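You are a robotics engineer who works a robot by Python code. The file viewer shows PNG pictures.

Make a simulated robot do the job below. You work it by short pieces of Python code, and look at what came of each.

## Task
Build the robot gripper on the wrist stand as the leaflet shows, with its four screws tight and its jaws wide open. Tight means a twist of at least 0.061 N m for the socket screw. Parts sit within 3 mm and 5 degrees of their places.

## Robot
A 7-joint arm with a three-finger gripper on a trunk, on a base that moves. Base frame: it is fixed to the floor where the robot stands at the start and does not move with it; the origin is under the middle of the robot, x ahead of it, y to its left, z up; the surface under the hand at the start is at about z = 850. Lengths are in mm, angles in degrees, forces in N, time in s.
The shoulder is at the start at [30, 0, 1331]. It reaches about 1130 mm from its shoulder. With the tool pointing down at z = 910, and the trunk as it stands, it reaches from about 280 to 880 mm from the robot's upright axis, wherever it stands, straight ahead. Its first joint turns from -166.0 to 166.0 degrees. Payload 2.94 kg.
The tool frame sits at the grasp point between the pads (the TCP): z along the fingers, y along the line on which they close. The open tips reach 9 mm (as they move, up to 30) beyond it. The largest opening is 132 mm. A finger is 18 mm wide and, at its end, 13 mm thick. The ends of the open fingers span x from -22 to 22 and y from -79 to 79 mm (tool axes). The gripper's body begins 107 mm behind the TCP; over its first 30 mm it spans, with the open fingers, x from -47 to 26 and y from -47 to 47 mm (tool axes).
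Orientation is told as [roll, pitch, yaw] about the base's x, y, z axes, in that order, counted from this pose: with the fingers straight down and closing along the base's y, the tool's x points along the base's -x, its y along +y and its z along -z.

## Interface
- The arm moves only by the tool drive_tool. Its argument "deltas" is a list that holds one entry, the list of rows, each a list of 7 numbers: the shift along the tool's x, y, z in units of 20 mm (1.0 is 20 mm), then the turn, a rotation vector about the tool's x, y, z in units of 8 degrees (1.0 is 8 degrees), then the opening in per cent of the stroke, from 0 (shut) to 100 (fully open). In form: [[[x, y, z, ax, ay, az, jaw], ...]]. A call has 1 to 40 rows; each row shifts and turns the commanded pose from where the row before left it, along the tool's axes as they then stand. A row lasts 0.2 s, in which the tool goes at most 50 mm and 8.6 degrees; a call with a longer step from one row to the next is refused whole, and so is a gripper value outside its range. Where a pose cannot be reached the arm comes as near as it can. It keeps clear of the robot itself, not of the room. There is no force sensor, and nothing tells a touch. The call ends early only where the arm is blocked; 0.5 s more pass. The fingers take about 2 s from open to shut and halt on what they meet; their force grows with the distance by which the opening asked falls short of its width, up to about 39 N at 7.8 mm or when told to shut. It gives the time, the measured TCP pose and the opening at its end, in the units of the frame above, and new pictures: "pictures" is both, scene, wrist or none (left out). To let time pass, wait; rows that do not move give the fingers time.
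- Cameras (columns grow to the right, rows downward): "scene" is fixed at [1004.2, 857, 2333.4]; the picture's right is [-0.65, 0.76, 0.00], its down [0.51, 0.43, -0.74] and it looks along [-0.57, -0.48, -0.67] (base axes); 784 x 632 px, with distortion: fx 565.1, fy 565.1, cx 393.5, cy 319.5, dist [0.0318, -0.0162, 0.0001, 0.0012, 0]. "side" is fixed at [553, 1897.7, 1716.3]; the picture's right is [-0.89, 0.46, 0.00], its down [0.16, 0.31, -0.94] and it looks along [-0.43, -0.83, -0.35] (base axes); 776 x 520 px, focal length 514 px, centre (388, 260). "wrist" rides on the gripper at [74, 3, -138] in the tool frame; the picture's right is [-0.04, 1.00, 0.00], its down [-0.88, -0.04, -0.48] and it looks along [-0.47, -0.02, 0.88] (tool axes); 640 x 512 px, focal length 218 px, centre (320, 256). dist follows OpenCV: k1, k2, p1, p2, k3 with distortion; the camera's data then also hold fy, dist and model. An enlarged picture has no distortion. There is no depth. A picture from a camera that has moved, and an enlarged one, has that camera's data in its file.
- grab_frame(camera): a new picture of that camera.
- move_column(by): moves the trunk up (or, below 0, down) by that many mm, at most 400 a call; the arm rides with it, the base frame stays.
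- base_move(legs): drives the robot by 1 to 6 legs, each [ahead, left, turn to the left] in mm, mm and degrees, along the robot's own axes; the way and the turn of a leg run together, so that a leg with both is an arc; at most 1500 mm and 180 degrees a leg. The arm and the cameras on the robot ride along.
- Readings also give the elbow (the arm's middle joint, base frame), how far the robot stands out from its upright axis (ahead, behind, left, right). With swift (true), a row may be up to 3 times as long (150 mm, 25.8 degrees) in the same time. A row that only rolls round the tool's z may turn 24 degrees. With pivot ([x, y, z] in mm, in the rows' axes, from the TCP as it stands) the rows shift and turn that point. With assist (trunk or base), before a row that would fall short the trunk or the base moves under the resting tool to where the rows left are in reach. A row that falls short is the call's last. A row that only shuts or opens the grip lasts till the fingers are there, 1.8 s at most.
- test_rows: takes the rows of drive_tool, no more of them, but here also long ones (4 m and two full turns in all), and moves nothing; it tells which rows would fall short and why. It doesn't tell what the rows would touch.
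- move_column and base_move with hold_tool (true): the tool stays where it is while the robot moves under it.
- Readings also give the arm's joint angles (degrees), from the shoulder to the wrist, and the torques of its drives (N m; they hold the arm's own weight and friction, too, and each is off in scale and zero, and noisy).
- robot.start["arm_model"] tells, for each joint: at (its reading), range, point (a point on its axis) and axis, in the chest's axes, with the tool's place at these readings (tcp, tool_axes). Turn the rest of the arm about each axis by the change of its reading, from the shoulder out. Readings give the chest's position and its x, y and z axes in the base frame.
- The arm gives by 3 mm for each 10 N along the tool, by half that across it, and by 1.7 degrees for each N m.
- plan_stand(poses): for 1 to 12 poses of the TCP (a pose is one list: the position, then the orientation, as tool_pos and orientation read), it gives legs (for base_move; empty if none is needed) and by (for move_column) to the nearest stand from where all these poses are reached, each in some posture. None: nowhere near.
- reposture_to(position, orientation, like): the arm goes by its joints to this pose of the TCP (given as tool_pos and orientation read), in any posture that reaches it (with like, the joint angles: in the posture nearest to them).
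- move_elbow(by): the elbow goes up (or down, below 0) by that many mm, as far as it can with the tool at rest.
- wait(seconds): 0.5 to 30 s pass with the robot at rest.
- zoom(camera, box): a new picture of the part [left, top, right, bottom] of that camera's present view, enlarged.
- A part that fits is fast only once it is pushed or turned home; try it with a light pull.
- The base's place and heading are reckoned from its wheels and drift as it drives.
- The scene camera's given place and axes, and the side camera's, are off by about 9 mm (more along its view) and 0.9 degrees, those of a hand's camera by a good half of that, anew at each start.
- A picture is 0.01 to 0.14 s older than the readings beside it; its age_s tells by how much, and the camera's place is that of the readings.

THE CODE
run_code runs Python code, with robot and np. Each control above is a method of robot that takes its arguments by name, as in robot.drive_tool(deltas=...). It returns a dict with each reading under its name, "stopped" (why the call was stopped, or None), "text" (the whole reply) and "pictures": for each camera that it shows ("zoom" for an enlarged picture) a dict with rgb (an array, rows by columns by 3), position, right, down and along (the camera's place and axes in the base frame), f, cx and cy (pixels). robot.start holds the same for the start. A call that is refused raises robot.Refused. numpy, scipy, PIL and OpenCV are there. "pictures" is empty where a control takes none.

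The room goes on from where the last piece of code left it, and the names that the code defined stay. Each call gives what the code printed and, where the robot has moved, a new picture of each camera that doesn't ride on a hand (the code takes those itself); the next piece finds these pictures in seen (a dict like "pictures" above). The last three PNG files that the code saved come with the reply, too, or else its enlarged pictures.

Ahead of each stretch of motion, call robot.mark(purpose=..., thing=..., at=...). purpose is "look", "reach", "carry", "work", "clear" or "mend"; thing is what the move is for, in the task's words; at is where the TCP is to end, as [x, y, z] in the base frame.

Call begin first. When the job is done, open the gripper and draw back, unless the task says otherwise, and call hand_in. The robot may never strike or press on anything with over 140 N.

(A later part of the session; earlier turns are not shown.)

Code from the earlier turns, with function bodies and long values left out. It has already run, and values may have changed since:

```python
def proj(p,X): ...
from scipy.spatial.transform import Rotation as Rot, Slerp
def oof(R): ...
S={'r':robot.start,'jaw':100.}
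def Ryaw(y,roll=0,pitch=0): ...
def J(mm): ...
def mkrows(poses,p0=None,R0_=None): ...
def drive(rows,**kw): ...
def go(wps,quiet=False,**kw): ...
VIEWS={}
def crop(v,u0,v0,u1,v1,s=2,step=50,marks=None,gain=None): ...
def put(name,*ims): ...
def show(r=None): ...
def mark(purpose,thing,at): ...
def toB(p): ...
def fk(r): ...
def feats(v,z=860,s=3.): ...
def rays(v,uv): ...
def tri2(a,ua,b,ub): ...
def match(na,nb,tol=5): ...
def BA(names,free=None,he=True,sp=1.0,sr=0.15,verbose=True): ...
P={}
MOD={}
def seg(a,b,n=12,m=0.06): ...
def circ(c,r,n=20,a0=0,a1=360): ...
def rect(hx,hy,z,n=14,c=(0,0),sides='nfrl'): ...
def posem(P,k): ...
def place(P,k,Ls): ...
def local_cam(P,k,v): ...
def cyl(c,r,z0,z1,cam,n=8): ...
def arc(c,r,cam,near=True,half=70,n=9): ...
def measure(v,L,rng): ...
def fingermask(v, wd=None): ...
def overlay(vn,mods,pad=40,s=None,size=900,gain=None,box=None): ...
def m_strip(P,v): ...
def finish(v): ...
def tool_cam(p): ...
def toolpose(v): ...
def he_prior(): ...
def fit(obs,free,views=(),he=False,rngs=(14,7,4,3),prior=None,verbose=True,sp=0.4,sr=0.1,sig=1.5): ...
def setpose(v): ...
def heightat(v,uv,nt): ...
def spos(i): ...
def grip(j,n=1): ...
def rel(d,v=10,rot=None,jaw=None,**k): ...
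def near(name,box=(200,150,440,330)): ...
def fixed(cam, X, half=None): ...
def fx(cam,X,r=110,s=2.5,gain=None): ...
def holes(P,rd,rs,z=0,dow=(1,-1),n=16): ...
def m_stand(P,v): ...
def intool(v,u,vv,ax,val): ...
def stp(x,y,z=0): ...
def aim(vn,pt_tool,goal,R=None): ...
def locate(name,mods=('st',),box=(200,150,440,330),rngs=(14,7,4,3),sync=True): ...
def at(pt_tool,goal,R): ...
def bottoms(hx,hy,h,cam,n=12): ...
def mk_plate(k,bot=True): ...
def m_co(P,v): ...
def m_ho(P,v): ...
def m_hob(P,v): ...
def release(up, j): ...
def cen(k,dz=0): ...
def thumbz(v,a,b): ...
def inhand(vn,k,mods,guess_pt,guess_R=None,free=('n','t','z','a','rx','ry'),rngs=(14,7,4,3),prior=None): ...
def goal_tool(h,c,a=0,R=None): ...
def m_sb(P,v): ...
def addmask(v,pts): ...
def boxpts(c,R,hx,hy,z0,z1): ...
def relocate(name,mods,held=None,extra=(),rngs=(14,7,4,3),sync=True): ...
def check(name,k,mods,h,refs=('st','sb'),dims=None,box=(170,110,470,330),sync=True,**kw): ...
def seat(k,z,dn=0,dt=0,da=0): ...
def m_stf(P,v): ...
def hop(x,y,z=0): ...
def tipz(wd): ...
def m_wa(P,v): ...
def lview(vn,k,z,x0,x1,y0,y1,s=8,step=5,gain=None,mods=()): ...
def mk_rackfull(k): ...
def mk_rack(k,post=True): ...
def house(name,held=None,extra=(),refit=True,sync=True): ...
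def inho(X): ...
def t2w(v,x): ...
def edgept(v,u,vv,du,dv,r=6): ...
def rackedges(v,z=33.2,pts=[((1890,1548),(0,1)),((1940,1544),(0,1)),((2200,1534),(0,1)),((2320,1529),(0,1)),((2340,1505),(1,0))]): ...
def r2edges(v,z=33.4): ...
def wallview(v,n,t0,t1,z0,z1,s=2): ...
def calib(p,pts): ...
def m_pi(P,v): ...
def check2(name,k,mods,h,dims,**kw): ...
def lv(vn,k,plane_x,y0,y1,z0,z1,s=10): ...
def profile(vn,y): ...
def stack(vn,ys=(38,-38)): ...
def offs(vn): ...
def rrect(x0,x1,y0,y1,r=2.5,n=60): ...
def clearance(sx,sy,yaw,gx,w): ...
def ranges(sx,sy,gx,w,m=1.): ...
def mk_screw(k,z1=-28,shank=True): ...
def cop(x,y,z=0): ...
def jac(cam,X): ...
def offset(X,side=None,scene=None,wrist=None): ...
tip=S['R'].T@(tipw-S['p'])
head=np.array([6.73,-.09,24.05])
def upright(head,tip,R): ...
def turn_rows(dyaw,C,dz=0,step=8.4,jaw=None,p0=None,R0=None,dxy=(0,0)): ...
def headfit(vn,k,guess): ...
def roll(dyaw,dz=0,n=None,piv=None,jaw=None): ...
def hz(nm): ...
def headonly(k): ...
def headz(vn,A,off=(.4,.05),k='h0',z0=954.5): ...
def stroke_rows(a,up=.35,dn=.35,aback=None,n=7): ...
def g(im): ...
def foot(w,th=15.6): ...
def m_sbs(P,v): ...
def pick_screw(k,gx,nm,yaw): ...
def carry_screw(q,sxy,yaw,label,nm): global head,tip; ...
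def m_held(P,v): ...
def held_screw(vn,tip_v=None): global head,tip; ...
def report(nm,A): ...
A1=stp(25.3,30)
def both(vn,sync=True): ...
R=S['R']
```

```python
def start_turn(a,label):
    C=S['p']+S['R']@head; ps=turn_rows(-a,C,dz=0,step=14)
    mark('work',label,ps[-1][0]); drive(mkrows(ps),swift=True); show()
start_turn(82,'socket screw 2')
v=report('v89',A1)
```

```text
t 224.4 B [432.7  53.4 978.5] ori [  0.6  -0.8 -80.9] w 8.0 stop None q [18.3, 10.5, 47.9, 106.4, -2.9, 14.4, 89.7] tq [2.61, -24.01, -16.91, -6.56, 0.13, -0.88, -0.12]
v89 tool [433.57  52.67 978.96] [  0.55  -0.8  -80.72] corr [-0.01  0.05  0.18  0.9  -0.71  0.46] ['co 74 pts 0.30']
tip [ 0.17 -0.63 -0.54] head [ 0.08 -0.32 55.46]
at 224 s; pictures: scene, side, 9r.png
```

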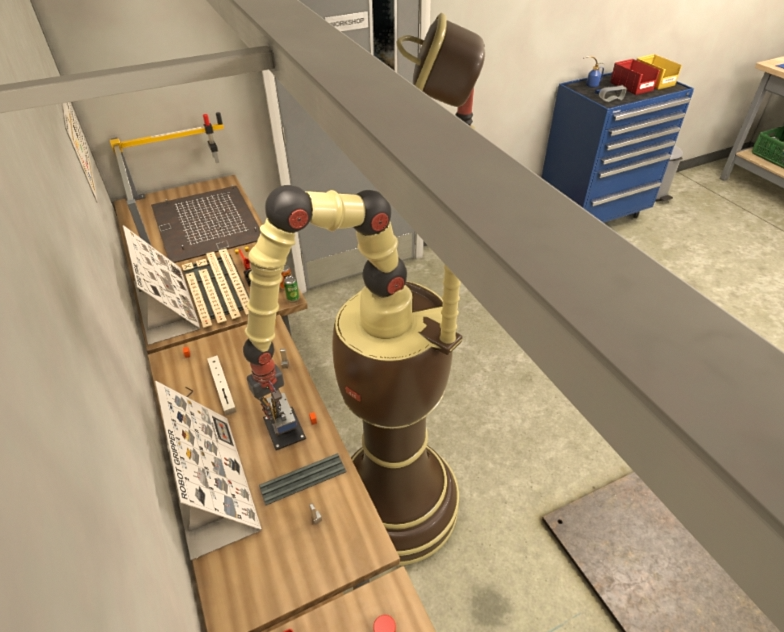

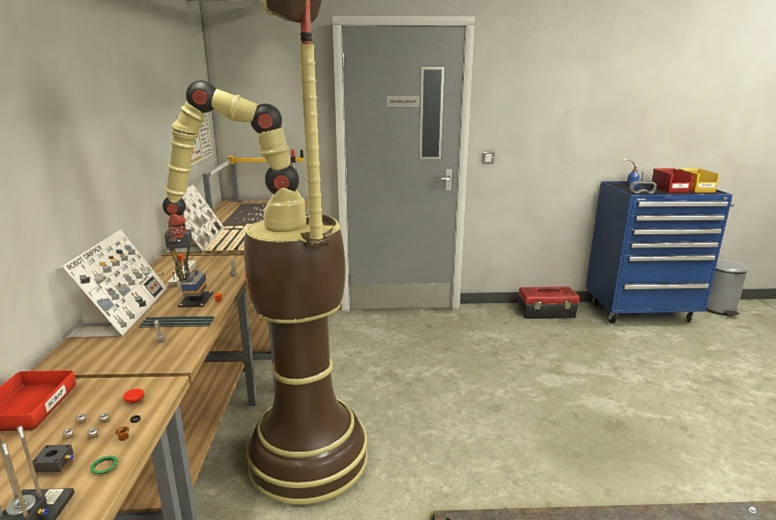

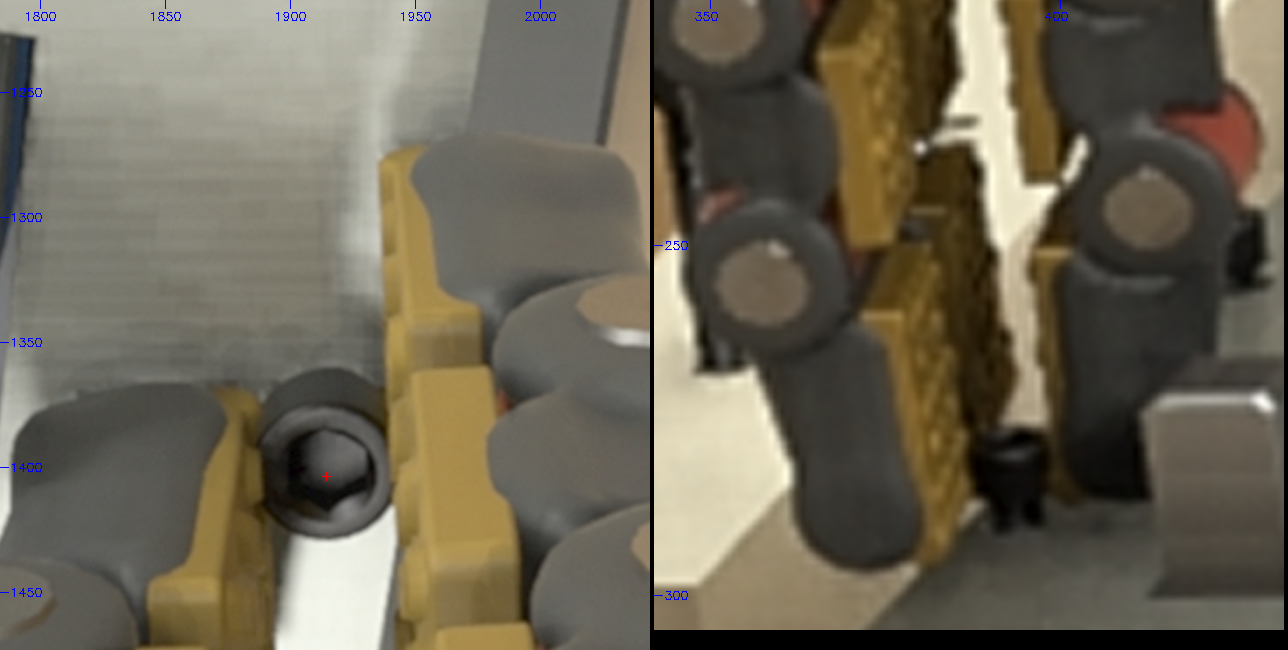

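```python
def fetch_screw(k,gx,yaw,prev,label,nm):
    pa,Ra=S['p'].copy(),S['R'].copy()
    mark('clear',prev,pa+[0,0,28])
    release(.6,J(11.5)); S['p'],S['R']=pa,Ra
    Rg=Ryaw(yaw); hov=at([gx,-.2,50],cen(k),Rg); ya=oof(Ra)[2]
    mark('reach',label,at([gx,-.2,24.3],cen(k),Rg))
    go([(pa+[0,0,22],Ra,14),(pa+[0,0,36],Ra,25),(hov+[-14,26,34],Ryaw(yaw+(ya-yaw)*.1),42),(hov,Rg,22)],v=42,blend=18,jaw=J(18),jaw_at=.45)
    v=locate(nm,('strip',),box=(200,130,530,290)); v['mask']*=0; v['gmin']=5
    fit([(nm,k)],[k+'.n',k+'.t'],sig=.7,rngs=(6,4,3),verbose=False)
    print(cen(k),S['R'].T@(cen(k)-S['p']))
    return v
v=fetch_screw('s2',-6.5,-15,'socket screw 2','socket screw 3','v90')
put('a.png',crop(v,1400,780,2600,1740,.8,step=100,marks=np.vstack([[proj(v,cen(k)) for k in ('s2','s3')]]+[proj(v,L)[::3] for L in MOD['strip'](P,v)])),fx('side',cop(0,0,8),60,6))
```

```text
t 225.4 B [432.7  53.5 976.3] ori [  0.9  -0.4 -81. ] w 11.5 stop None q [18.7, 10.5, 47.9, 106.6, -1.1, 13.9, 87.7] tq [2.85, -25.39, -17.12, -5.81, -0.09, -0.37, -0.12]
t 228.8 B [ 536.7 -167.7  955.6] ori [  0.5   0.2 -15.5] w 17.6 stop None q [44.0, 26.6, 40.8, 87.4, 1.4, 25.3, -5.6] tq [2.65, -33.0, -19.87, -8.12, -0.04, -0.27, -0.1]
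  err [-2.29 -2.25 -3.  ] rows 14
v90 tool [ 537.87 -166.21  955.5 ] [  0.54   0.2  -15.36] corr [ 0.04 -0.01  0.14  1.21  1.5  -0.1 ] ['strip 61 pts 0.04']
[ 545.21 -167.33  908.6 ] [-7.53  0.42 46.88]
at 229 s; pictures: scene, side, a.png
```

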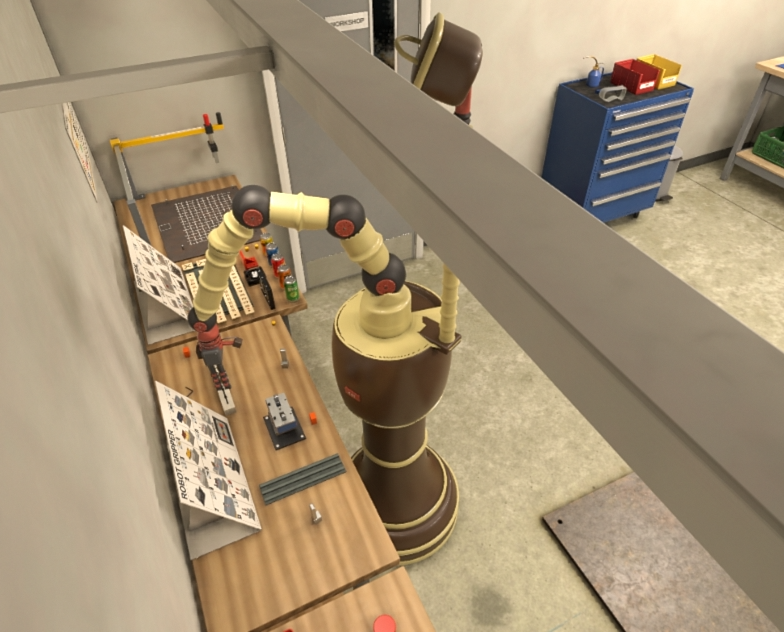

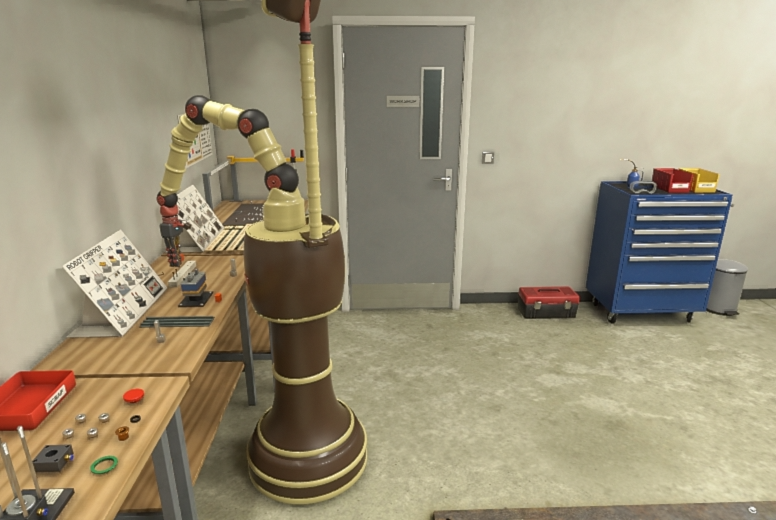

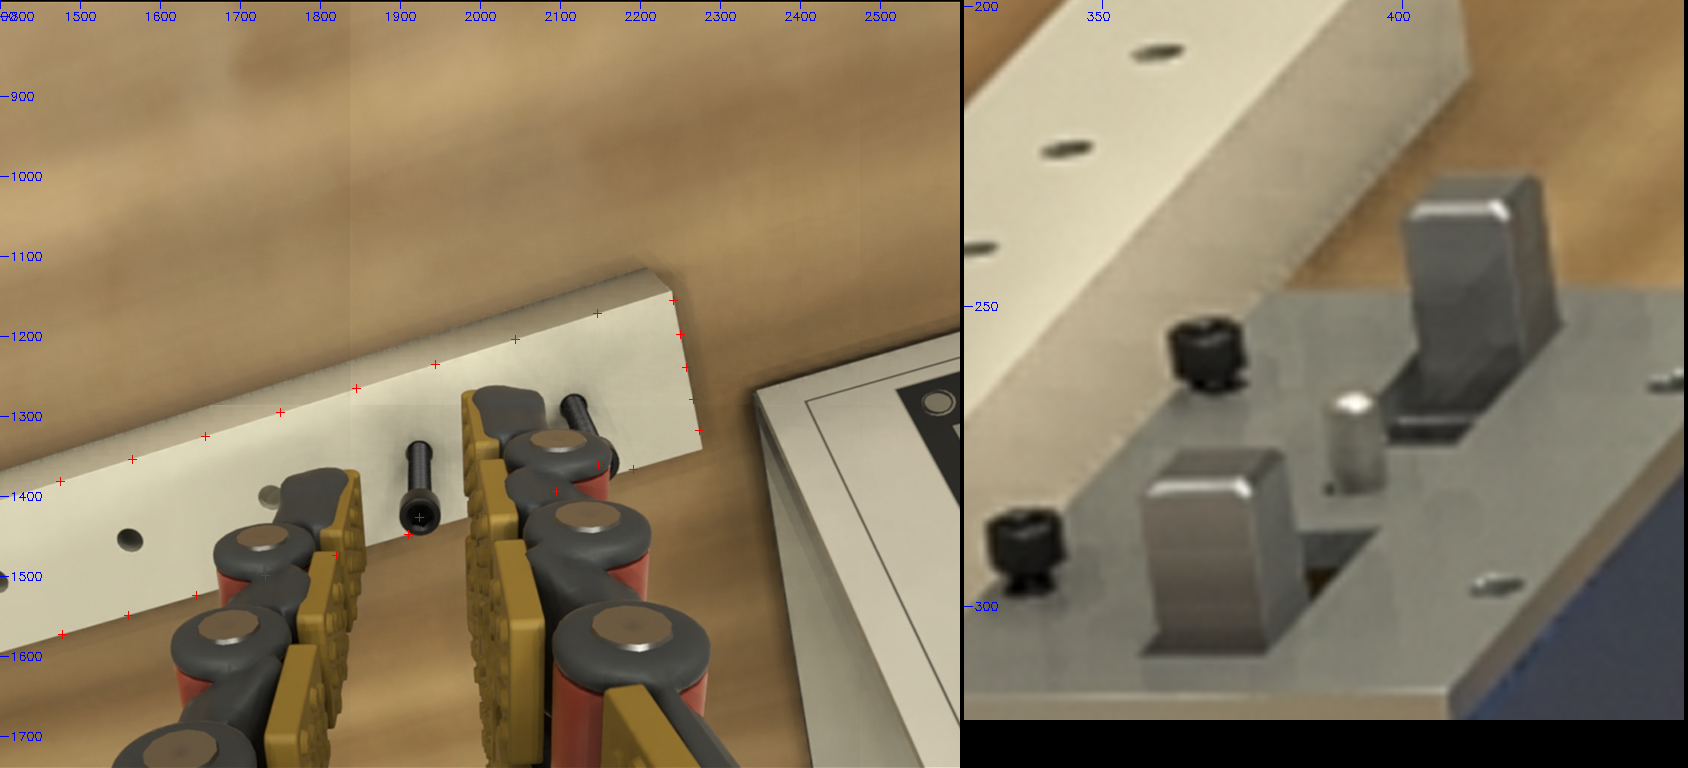

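```python
q=pick_screw('s2',-6.5,'v91',-15)
v=VIEWS['v91b']; im=crop(v,1750,1280,2100,1630,2,step=100,marks=[proj(v,cen('s2'))],gain=.7)
assert 7.3<S['r']['gripper_width']<8.6
v=carry_screw(q,(-25.3,-30),42,'socket screw 3','v92')
mk=[proj(v,S['p']+S['R']@x) for x in (head,tip)]+[proj(v,cop(-25.3,-30))]
put('a.png',im,crop(v,1820,1280,2020,1580,3,step=50,marks=mk,gain=.7))
put('b.png',crop(v,1200,800,2700,2000,.8,step=200))
```

```text
t 230.8 B [ 539.  -165.9  933. ] ori [ -0.2  -0.1 -15. ] w 15.5 stop None q [43.5, 28.8, 41.5, 86.1, -0.6, 23.3, -3.7] tq [1.94, -33.5, -19.69, -7.74, 0.05, -0.28, -0.09]
  err [ 0.04 -0.43  0.1 ] rows 2
v91a tool [ 539.08 -165.86  933.44] [ -0.23  -0.12 -14.98] corr [-0.04 -0.01  0.02  0.06  0.02  0.44] ['strip 56 pts 0.06']
head in tool [-6.2   0.28 24.85]
t 232.0 B [ 539.  -165.7  933.2] ori [ -0.2   0.  -15. ] w 7.7 stop None q [43.5, 28.8, 41.5, 86.1, -0.6, 23.4, -3.6] tq [2.67, -33.55, -20.26, -7.8, 0.04, -0.21, -0.14]
v91b tool [ 538.85 -165.51  933.9 ] [ -0.22  -0.01 -14.99] corr [-0.02 -0.01  0.01 -0.18  0.15  0.7 ] ['strip 56 pts 0.04']
head in tool [-6.55 -0.   25.31]
t 235.8 B [ 374.    -3.3 1032.2] ori [-0.4 -0.1 41.9] w 7.7 stop None q [27.1, -1.6, 46.9, 117.7, -0.4, 16.4, -44.4] tq [2.51, -20.44, -16.82, -6.29, 0.07, -0.15, -0.17]
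  err [-1.61  1.21 -1.75] rows 15
v92 tool [ 374.56   -3.66 1033.27] [-0.4  -0.12 42.06] corr [ 0.01 -0.02  0.16  0.57 -0.37  1.07] ['co 52 pts 0.17']
at 236 s; pictures: scene, side, a.png, b.png
```

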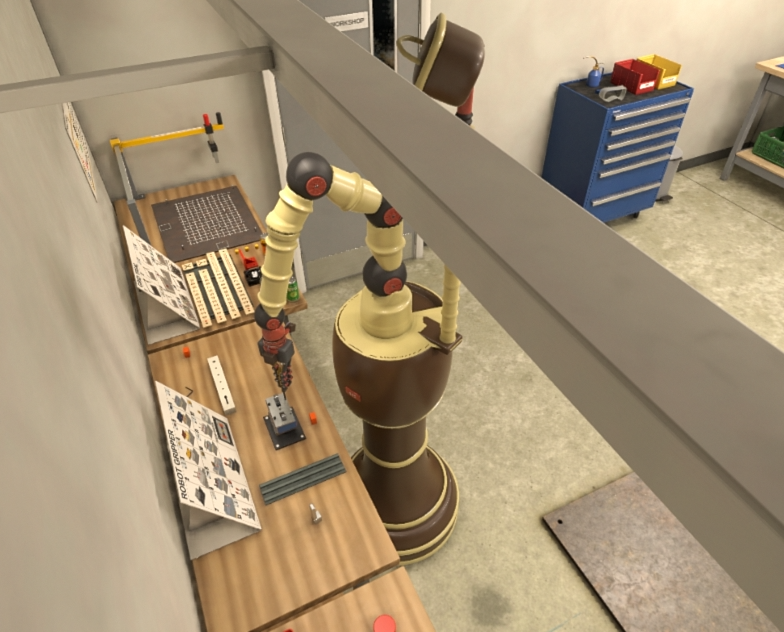

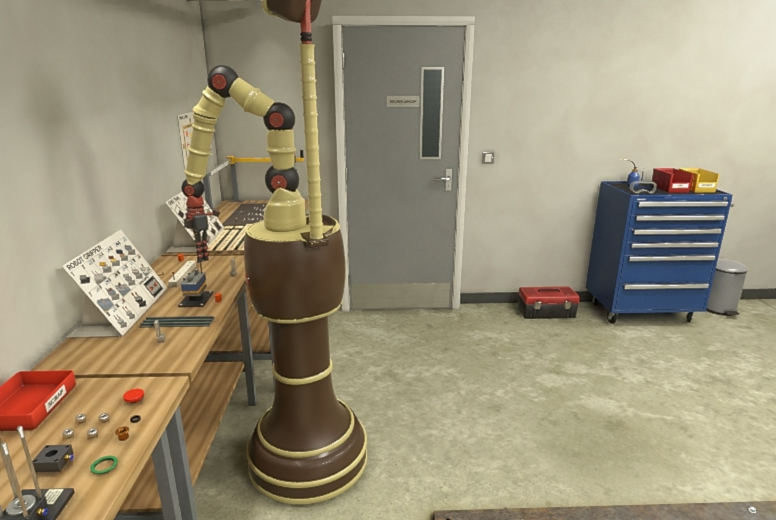

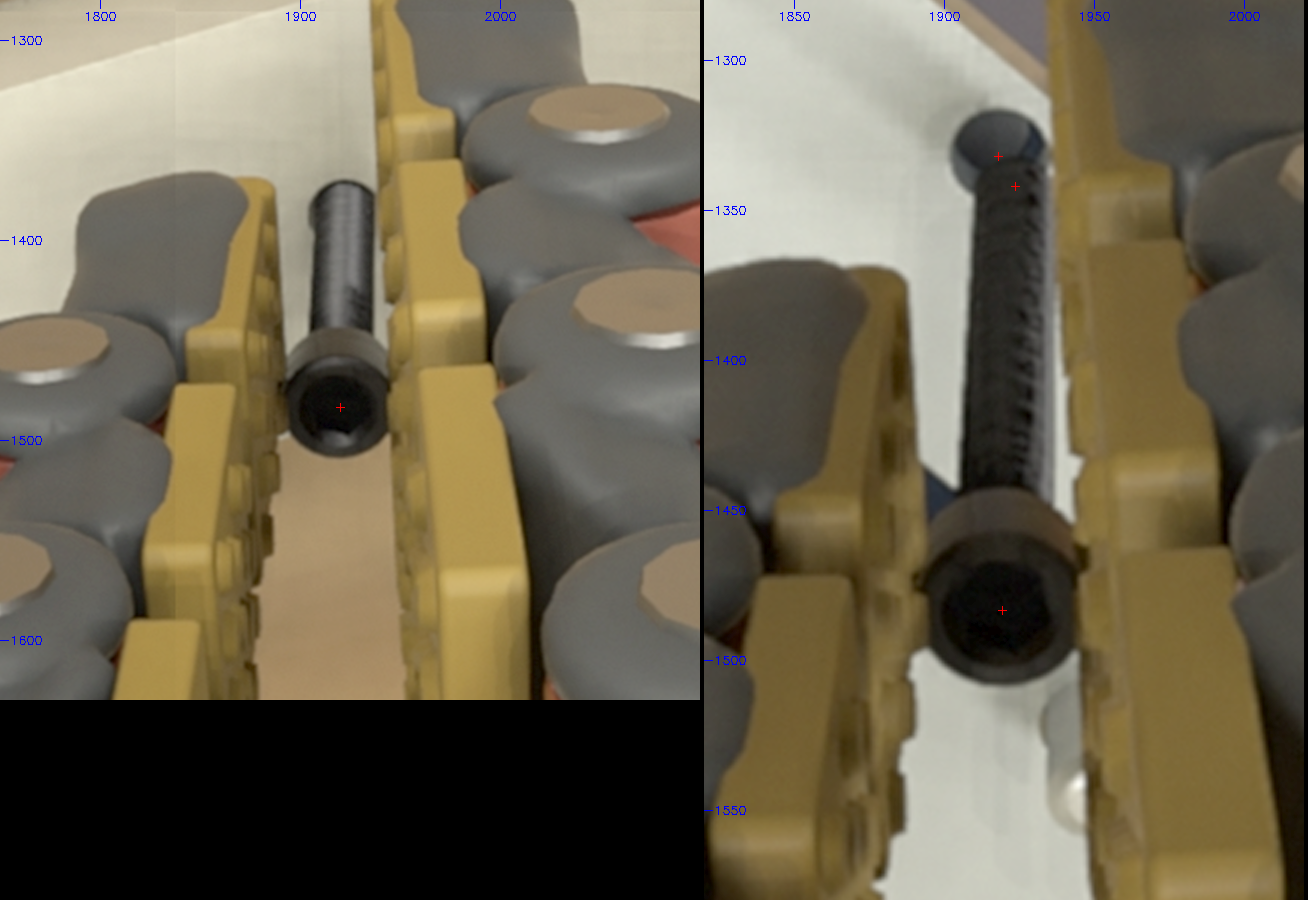

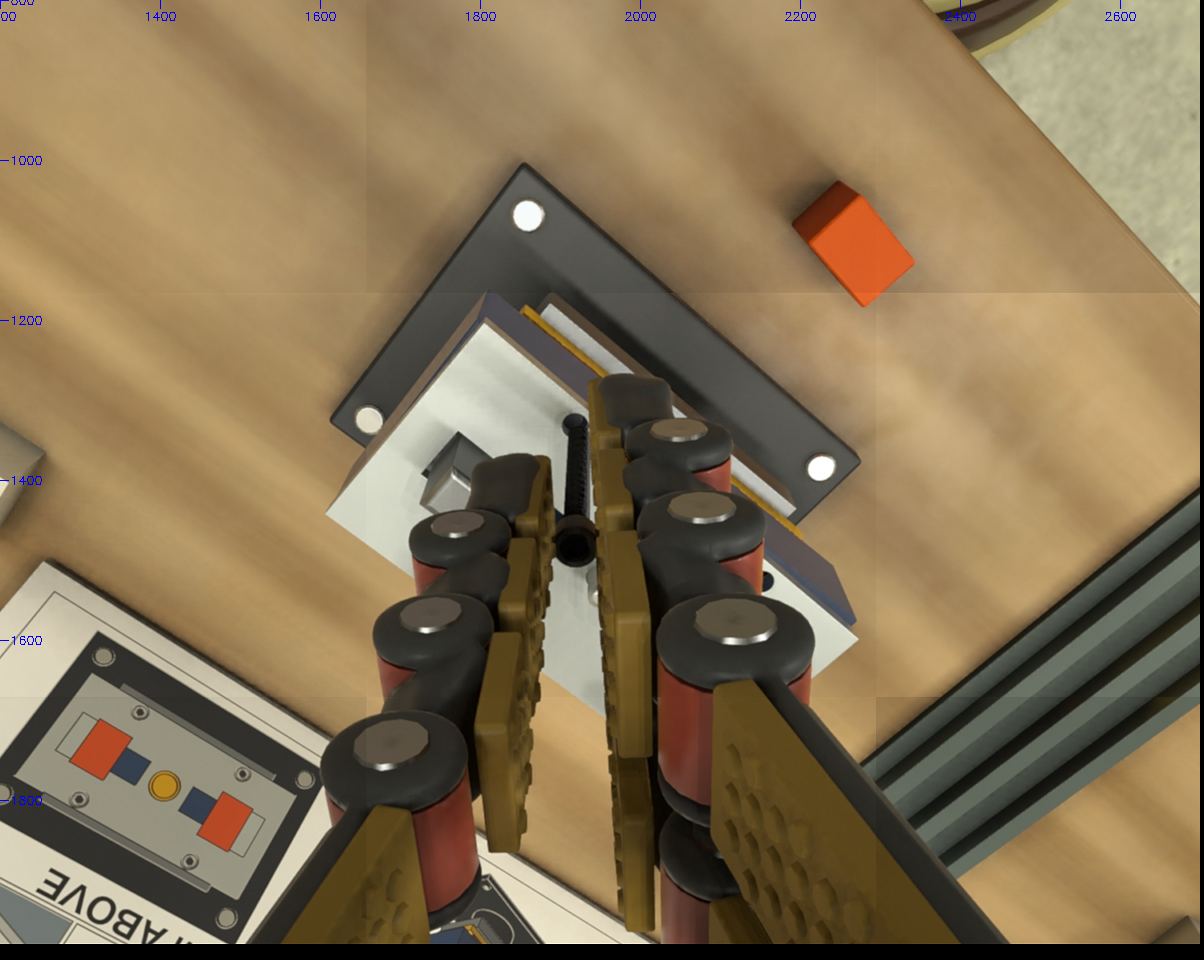

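```python
A2=stp(-25.3,-30)
both('v92'); held_screw('v92',1332.3)
print('tip vs stand',S['p']+S['R']@tip-A2,'vs cover',S['p']+S['R']@tip-cop(-25.3,-30))
v=VIEWS['v92']; hole=place(P,'co',[circ([-25.3,-30,0],3.0,16)])[0]
put('a.png',crop(v,1880,1300,1960,1380,9,step=20,marks=np.vstack([proj(v,hole),[proj(v,S['p']+S['R']@tip)]]),gain=.6),fx('side',cop(-25.3,-30,10),35,10))
```

```text
co.n=406.77(0.26) co.t=29.44(0.28) co.a=-1.82(0.08)
  v92 [ 0.08 -0.07  0.15  0.47  0.05  0.91]
   v92/co:52/224,0.14 v92/sb:59/80,0.18
[array([-1.  ,  0.06]), array([0.34, 0.03]), array([-0.97,  1.19]), array([0.36, 1.16])]
head [-6.77 -0.15 25.31] tip [-6.91  0.17 81.31]
tip vs stand [-1.45  2.23 52.33] vs cover [-0.47  1.04  5.18]
at 236 s; pictures: a.png
```

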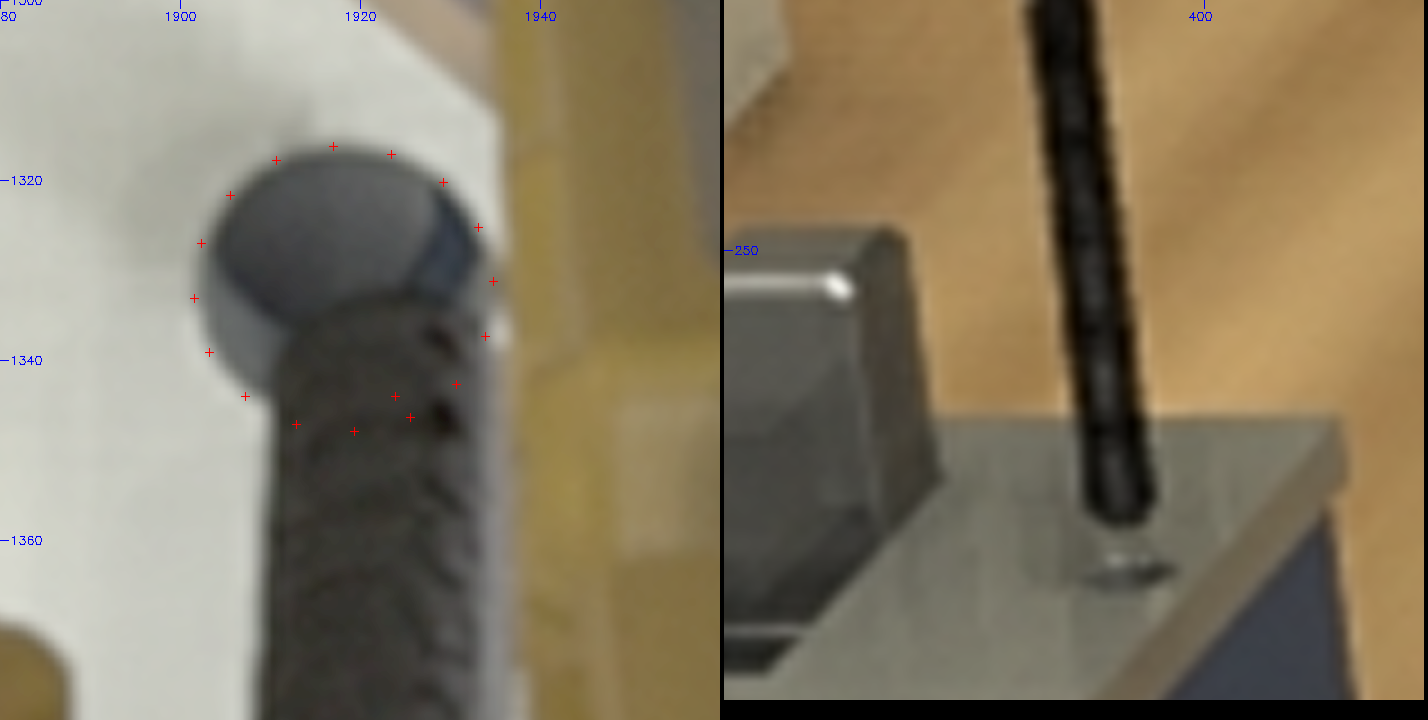

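```python
R=upright(head,tip,S['R'])
go([(at(tip,A2+[-.75,.95,49],R),R,3),(at(tip,A2+[-.75,.95,45],R),R,4),(at(tip,A2+[-.1,.1,43],R),R,2),(at(tip,A2+[0,0,39.7],R),R,3)],v=4,blend=1.5,ease=1)
def report(nm,A):
    v=locate(nm,('co',),box=(170,110,470,330)); both(nm)
    print('tip',S['p']+S['R']@tip-A,'head',S['p']+S['R']@head-A)
    mk=[proj(v,S['p']+S['R']@x) for x in (head,)]
    u,w=mk[0]
    put(nm[-1]+'r.png',crop(v,u-130,w-190,u+130,w+70,2.5,step=50,marks=mk,gain=.7),fx('side',A+[0,0,62],45,7))
    return v
v=report('v93',A2)
```

```text
t 237.3 B [ 377.2   -5.9 1020.4] ori [-0.4  0.4 42.1] w 7.0 stop None q [27.0, 0.2, 47.8, 116.4, -2.2, 15.3, -42.6] tq [2.3, -21.45, -16.43, -5.97, -0.04, -0.25, -0.12]
  err [ 0.91 -0.68 -0.12] rows 6
v93 tool [ 376.57   -5.47 1020.91] [-0.39  0.38 41.98] corr [ 0.02 -0.01 -0.12 -0.67  0.41  0.51] ['co 35 pts 0.08']
co.n=406.79(0.31) co.t=29.29(0.30) co.a=-1.74(0.09)
  v93 [ 0.01 -0.09 -0.08 -0.67  0.27  0.37]
   v93/co:35/224,0.05 v93/sb:63/80,0.20
[array([-0.94, -0.05]), array([ 0.32, -0.08]), array([-0.92,  1.01]), array([0.34, 0.98])]
tip [ 0.17 -0.72 39.93] head [ 0.22 -0.5  95.93]
at 237 s; pictures: scene, side, 3r.png
```

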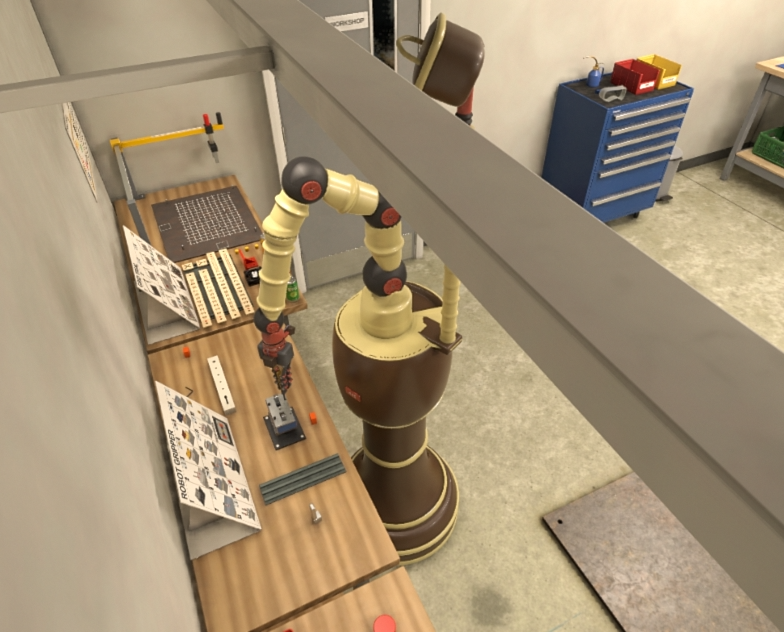

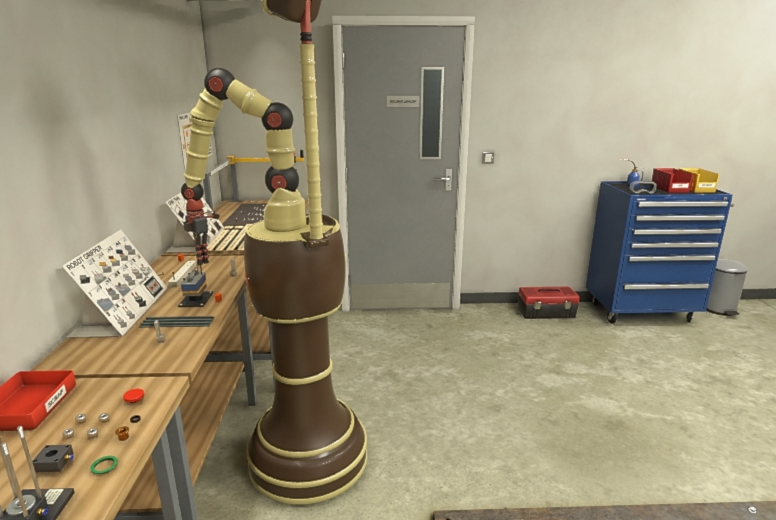

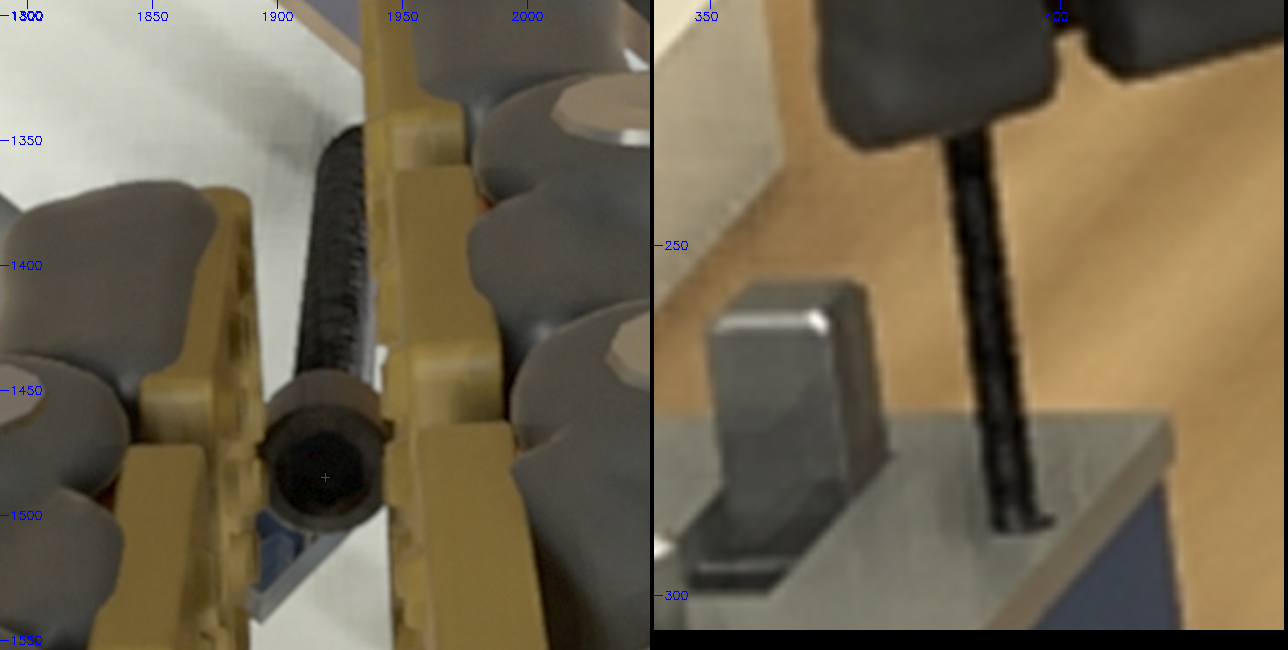

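```python
def m_held2(P,v):
    k='hs'; cam=local_cam(P,k,v); R=P['sc.R']
    Ls=[arc([0,0,-.3],R-.1,cam,False,55,16),arc([0,0,-P['sc.hh']],R,cam,True,40,8)]+cyl([0,0],P['sc.r'],-18,-44,cam,14)
    return place(P,k,Ls)
v=VIEWS['v93']; print(head,tip)
for vv in (1365,1380,1400,1420,1435):
    row=v['rgb'][vv-1:vv+2,1900:1950].astype(float).mean((0,2)); print(vv,row.round().astype(int)[::2])
for vv in (1365,1380,1400,1420,1435):
    row=VIEWS['v92']['rgb'][vv-1:vv+2,1900:1950].astype(float).mean((0,2)); print(vv,row.round().astype(int)[::2])
put('a.png',crop(VIEWS['v92'],1860,1310,1980,1520,4.5,step=20,gain=.55),crop(v,1860,1310,1980,1520,4.5,step=20,gain=.55))
```

```text
[-6.77 -0.15 25.31] [-6.91  0.17 81.31]
1365 [124 123 121 118 114 114 105  91  24  21  16  16  17  18  18  20  20  25  69  74  67  67  75  72  61]
1380 [131 130 132 133 134 135 120  40  17  17  18  18  18  20  20  18  21  19  59  65  57  55  63  74  59]
1400 [157 157 157 157 157 140  35  16  16  16  14  14  14  15  14  18  33  27  53  68  60  72  73  72  75]
1420 [161 161 161 163 130  23  15  12  11  16  16  15  16  14  15  12  23  46  66  89  72  69  70  70  71]
1435 [161 160 163 139  28   8  10  10   6   6   8   6  10  14  17  29  41  58  89  91 163 169  97  70  72]
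1365 [168 168 167 171 136  28  22  17  16  16  16  18  18  21  25  23  42  71  87  77  71  70  68  70  62]
1380 [168 168 169 175  85  16  18  16  18  18  18  18  21  24  28  22  46  74  92 105  60  58  54  62  71]
1400 [167 167 172 143  23  19  16  13  16  18  18  15  15  22  23  42  50  79 102 159  79  58  69  70  69]
1420 [169 171 168  66   6  13  14  12  12  15  17  14  13  12   5  32  54  85  97 178 157  63  68  74  72]
1435 [169 175 142  18   6   5  10   8   6  10  10  10  13  14  27  41  51  89  95 174 181 184 176 101  69]
at 237 s; pictures: a.png
```

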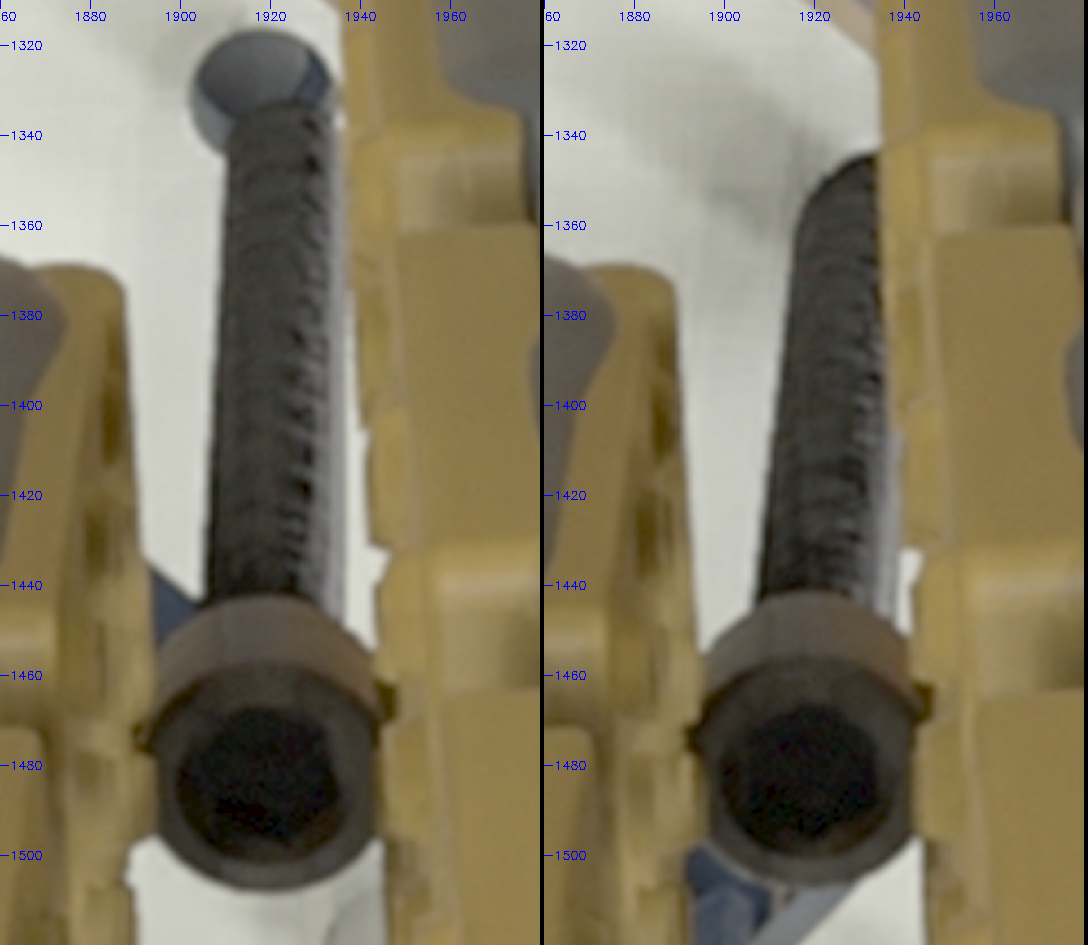

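```python
tip=np.array([-6.91,1.6,81.3]); head=np.array([-6.7,-.15,25.4])
def aim(R,dirn):
    d=R@(tip-head); d/=np.linalg.norm(d); e=np.array(dirn,float); e/=np.linalg.norm(e)
    return Rot.from_rotvec(np.cross(d,e)).as_matrix()@R
sl=np.array([.75,-.5])/36
R=aim(S['R'],[sl[0],sl[1],-1]); print(oof(R))
def tipat(A,c0,sl,z): return A+np.array([*(np.array(c0)+sl*(45-z)),z])
c0=(-.55,.45)
go([(at(tip,tipat(A2,c0,sl,28),R),R,6),(at(tip,tipat(A2,c0,sl,15),R),R,10),(at(tip,tipat(A2,c0,sl,9.5),R),R,4)],v=10)
v=report('v94',A2)
```

```text
[-3.18 -0.14 42.01]
t 238.9 B [374.4  -2.5 990.1] ori [-3.2 -0.2 41.9] w 7.0 stop None q [25.5, 0.8, 53.3, 114.2, -12.9, 9.4, -30.5] tq [2.25, -20.71, -17.38, -6.11, -0.09, -0.53, -0.11]
  err [-0.04  1.02 -0.15] rows 7
v94 tool [373.97  -3.06 990.69] [-3.16 -0.31 41.75] corr [ 0.1  -0.06 -0.15 -0.45 -0.51  0.59] ['co 32 pts 0.07']
co.n=407.03(0.21) co.t=29.03(0.23) co.a=-1.45(0.07)
  v94 [ 0.23 -0.18  0.12 -0.03 -0.99  0.32]
   v94/co:32/224,0.07 v94/sb:68/80,0.17
[array([-0.54, -0.19]), array([ 0.41, -0.21]), array([-0.52,  0.61]), array([0.43, 0.6 ])]
tip [0.46 0.35 9.71] head [-0.94  0.87 65.62]
at 239 s; pictures: scene, side, 4r.png
```

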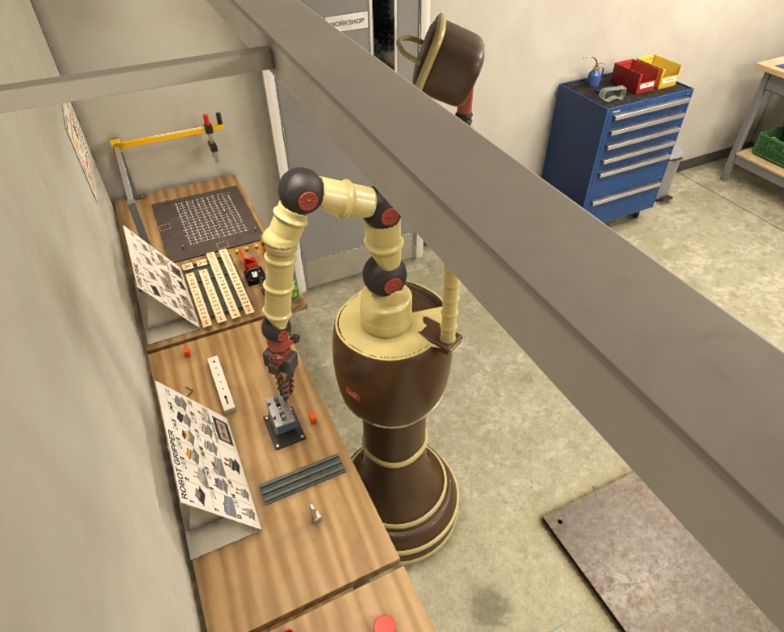

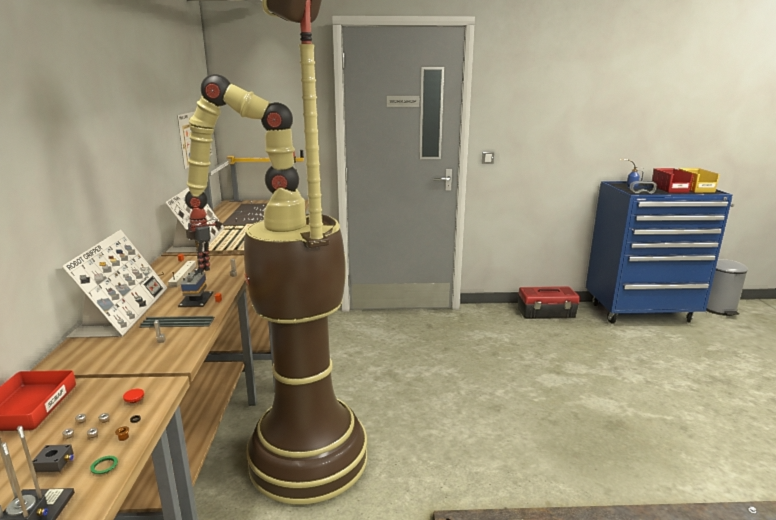

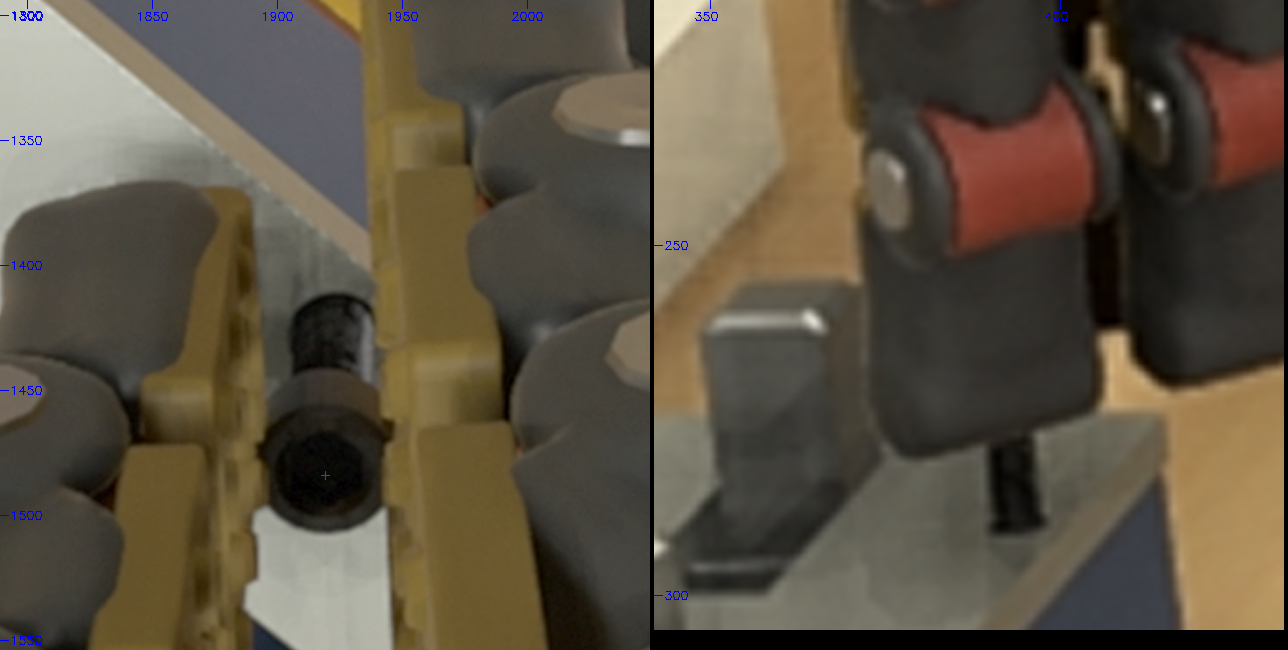

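```python
R=Ryaw(42,-1.2,0)
go([(at(head,A2+[-.1,.1,56-1.0],R),R)],v=5)
v=report('v95',A2)
```

```text
t 240.0 B [375.6  -5.1 981.1] ori [-1.4  0.4 42.2] w 7.0 stop None q [26.5, 4.8, 50.8, 114.0, -7.1, 9.6, -37.3] tq [3.34, -20.63, -16.36, -6.22, 0.04, -0.68, -0.21]
  err [-0.4  -0.29  1.21] rows 5
v95 tool [376.09  -4.94 981.52] [-1.36  0.36 42.13] corr [ 0.06  0.   -0.07  0.52  0.15  0.42] ['co 27 pts 0.07']
co.n=407.01(0.22) co.t=29.12(0.25) co.a=-1.43(0.07)
  v95 [ 0.17 -0.03 -0.06  0.57  0.19  0.2 ]
   v95/co:27/224,0.09 v95/sb:62/80,0.23
[array([-0.55, -0.09]), array([ 0.38, -0.11]), array([-0.54,  0.69]), array([0.39, 0.67])]
tip [-0.36  0.24  0.46] head [ 0.01 -0.1  56.38]
at 240 s; pictures: scene, side, 5r.png
```

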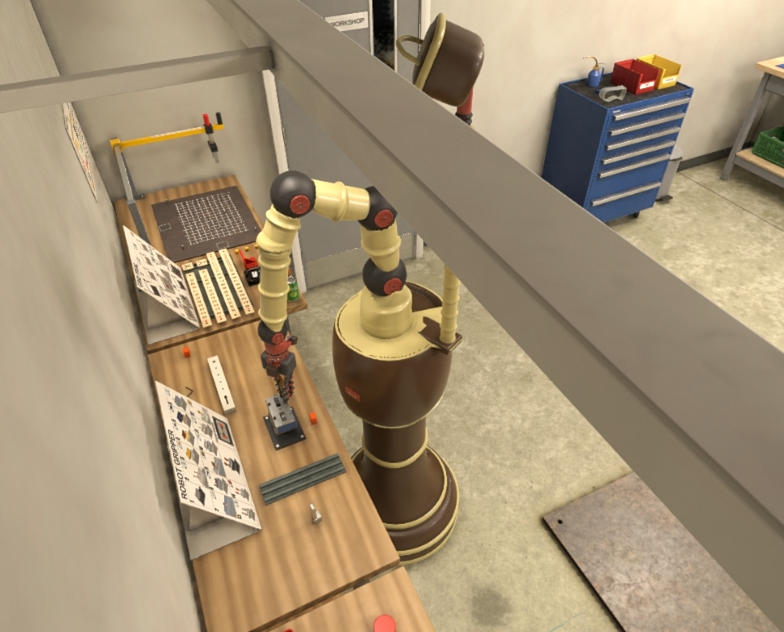

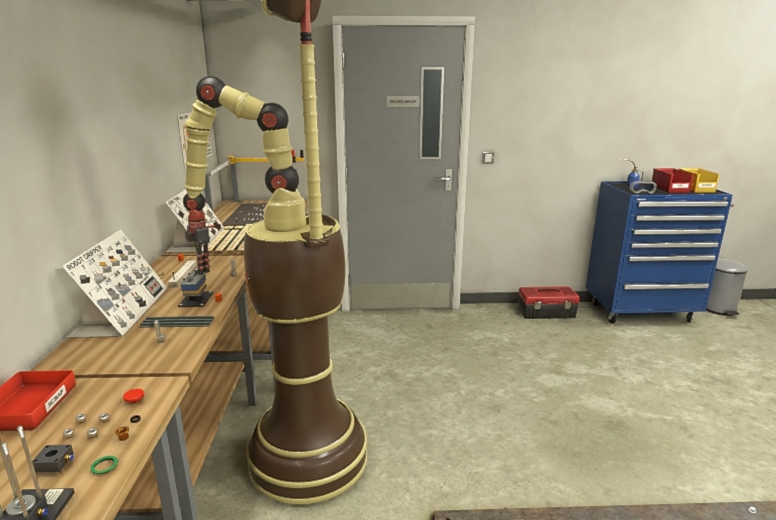

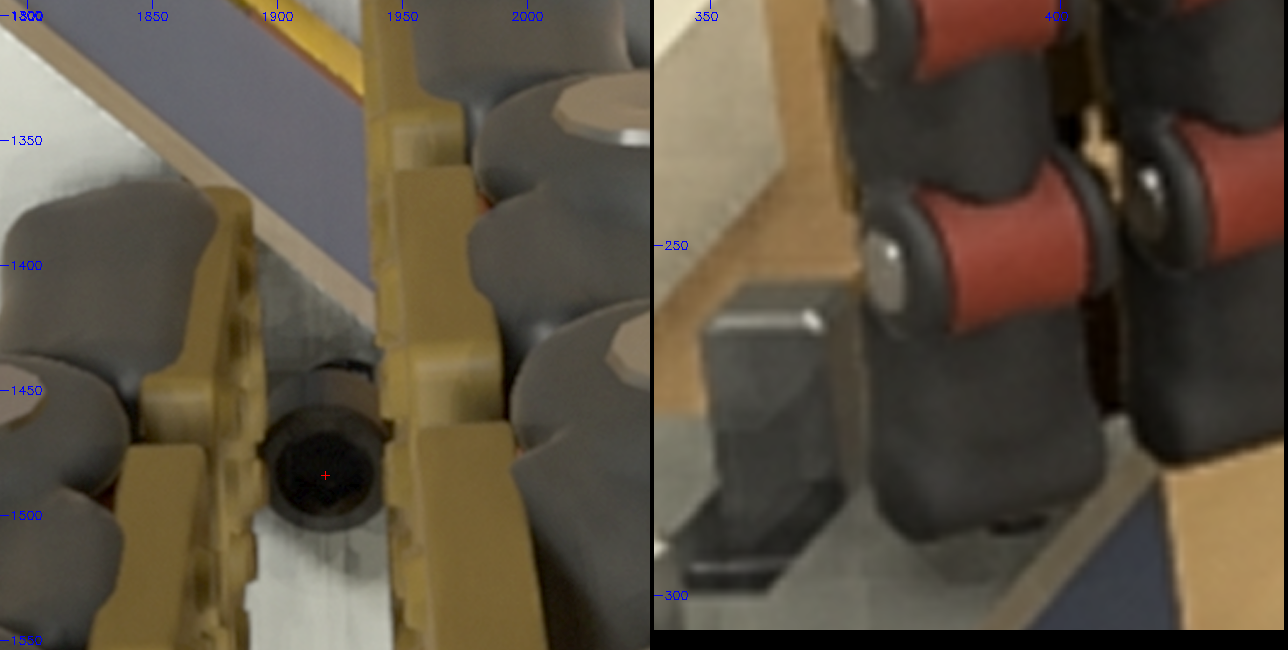

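```python
start_turn(78,'socket screw 3')
v=report('v96',A2)
```

```text
t 241.6 B [375.6   3.7 980.9] ori [ -1.5   0.6 -36.2] w 7.0 stop None q [25.4, 1.7, 55.9, 109.3, -3.0, 14.3, 37.9] tq [3.75, -20.75, -16.27, -5.8, -0.15, -0.62, -0.14]
v96 tool [376.43   3.72 981.1 ] [ -1.4    0.54 -35.67] corr [ 0.04 -0.11  0.53  0.86  0.04  0.2 ] ['co 86 pts 0.27']
co.n=407.22(0.16) co.t=28.94(0.15) co.a=-1.45(0.05)
  v96 [ 0.06 -0.16  0.54  1.08 -0.16  0.14]
   v96/co:83/224,0.23 v96/sb:62/80,0.12
[array([-0.35, -0.29]), array([ 0.6, -0.3]), array([-0.34,  0.52]), array([0.62, 0.5 ])]
tip [-0.02  0.57  0.17] head [-0.04  0.06 56.1 ]
at 242 s; pictures: scene, side, 6r.png
```

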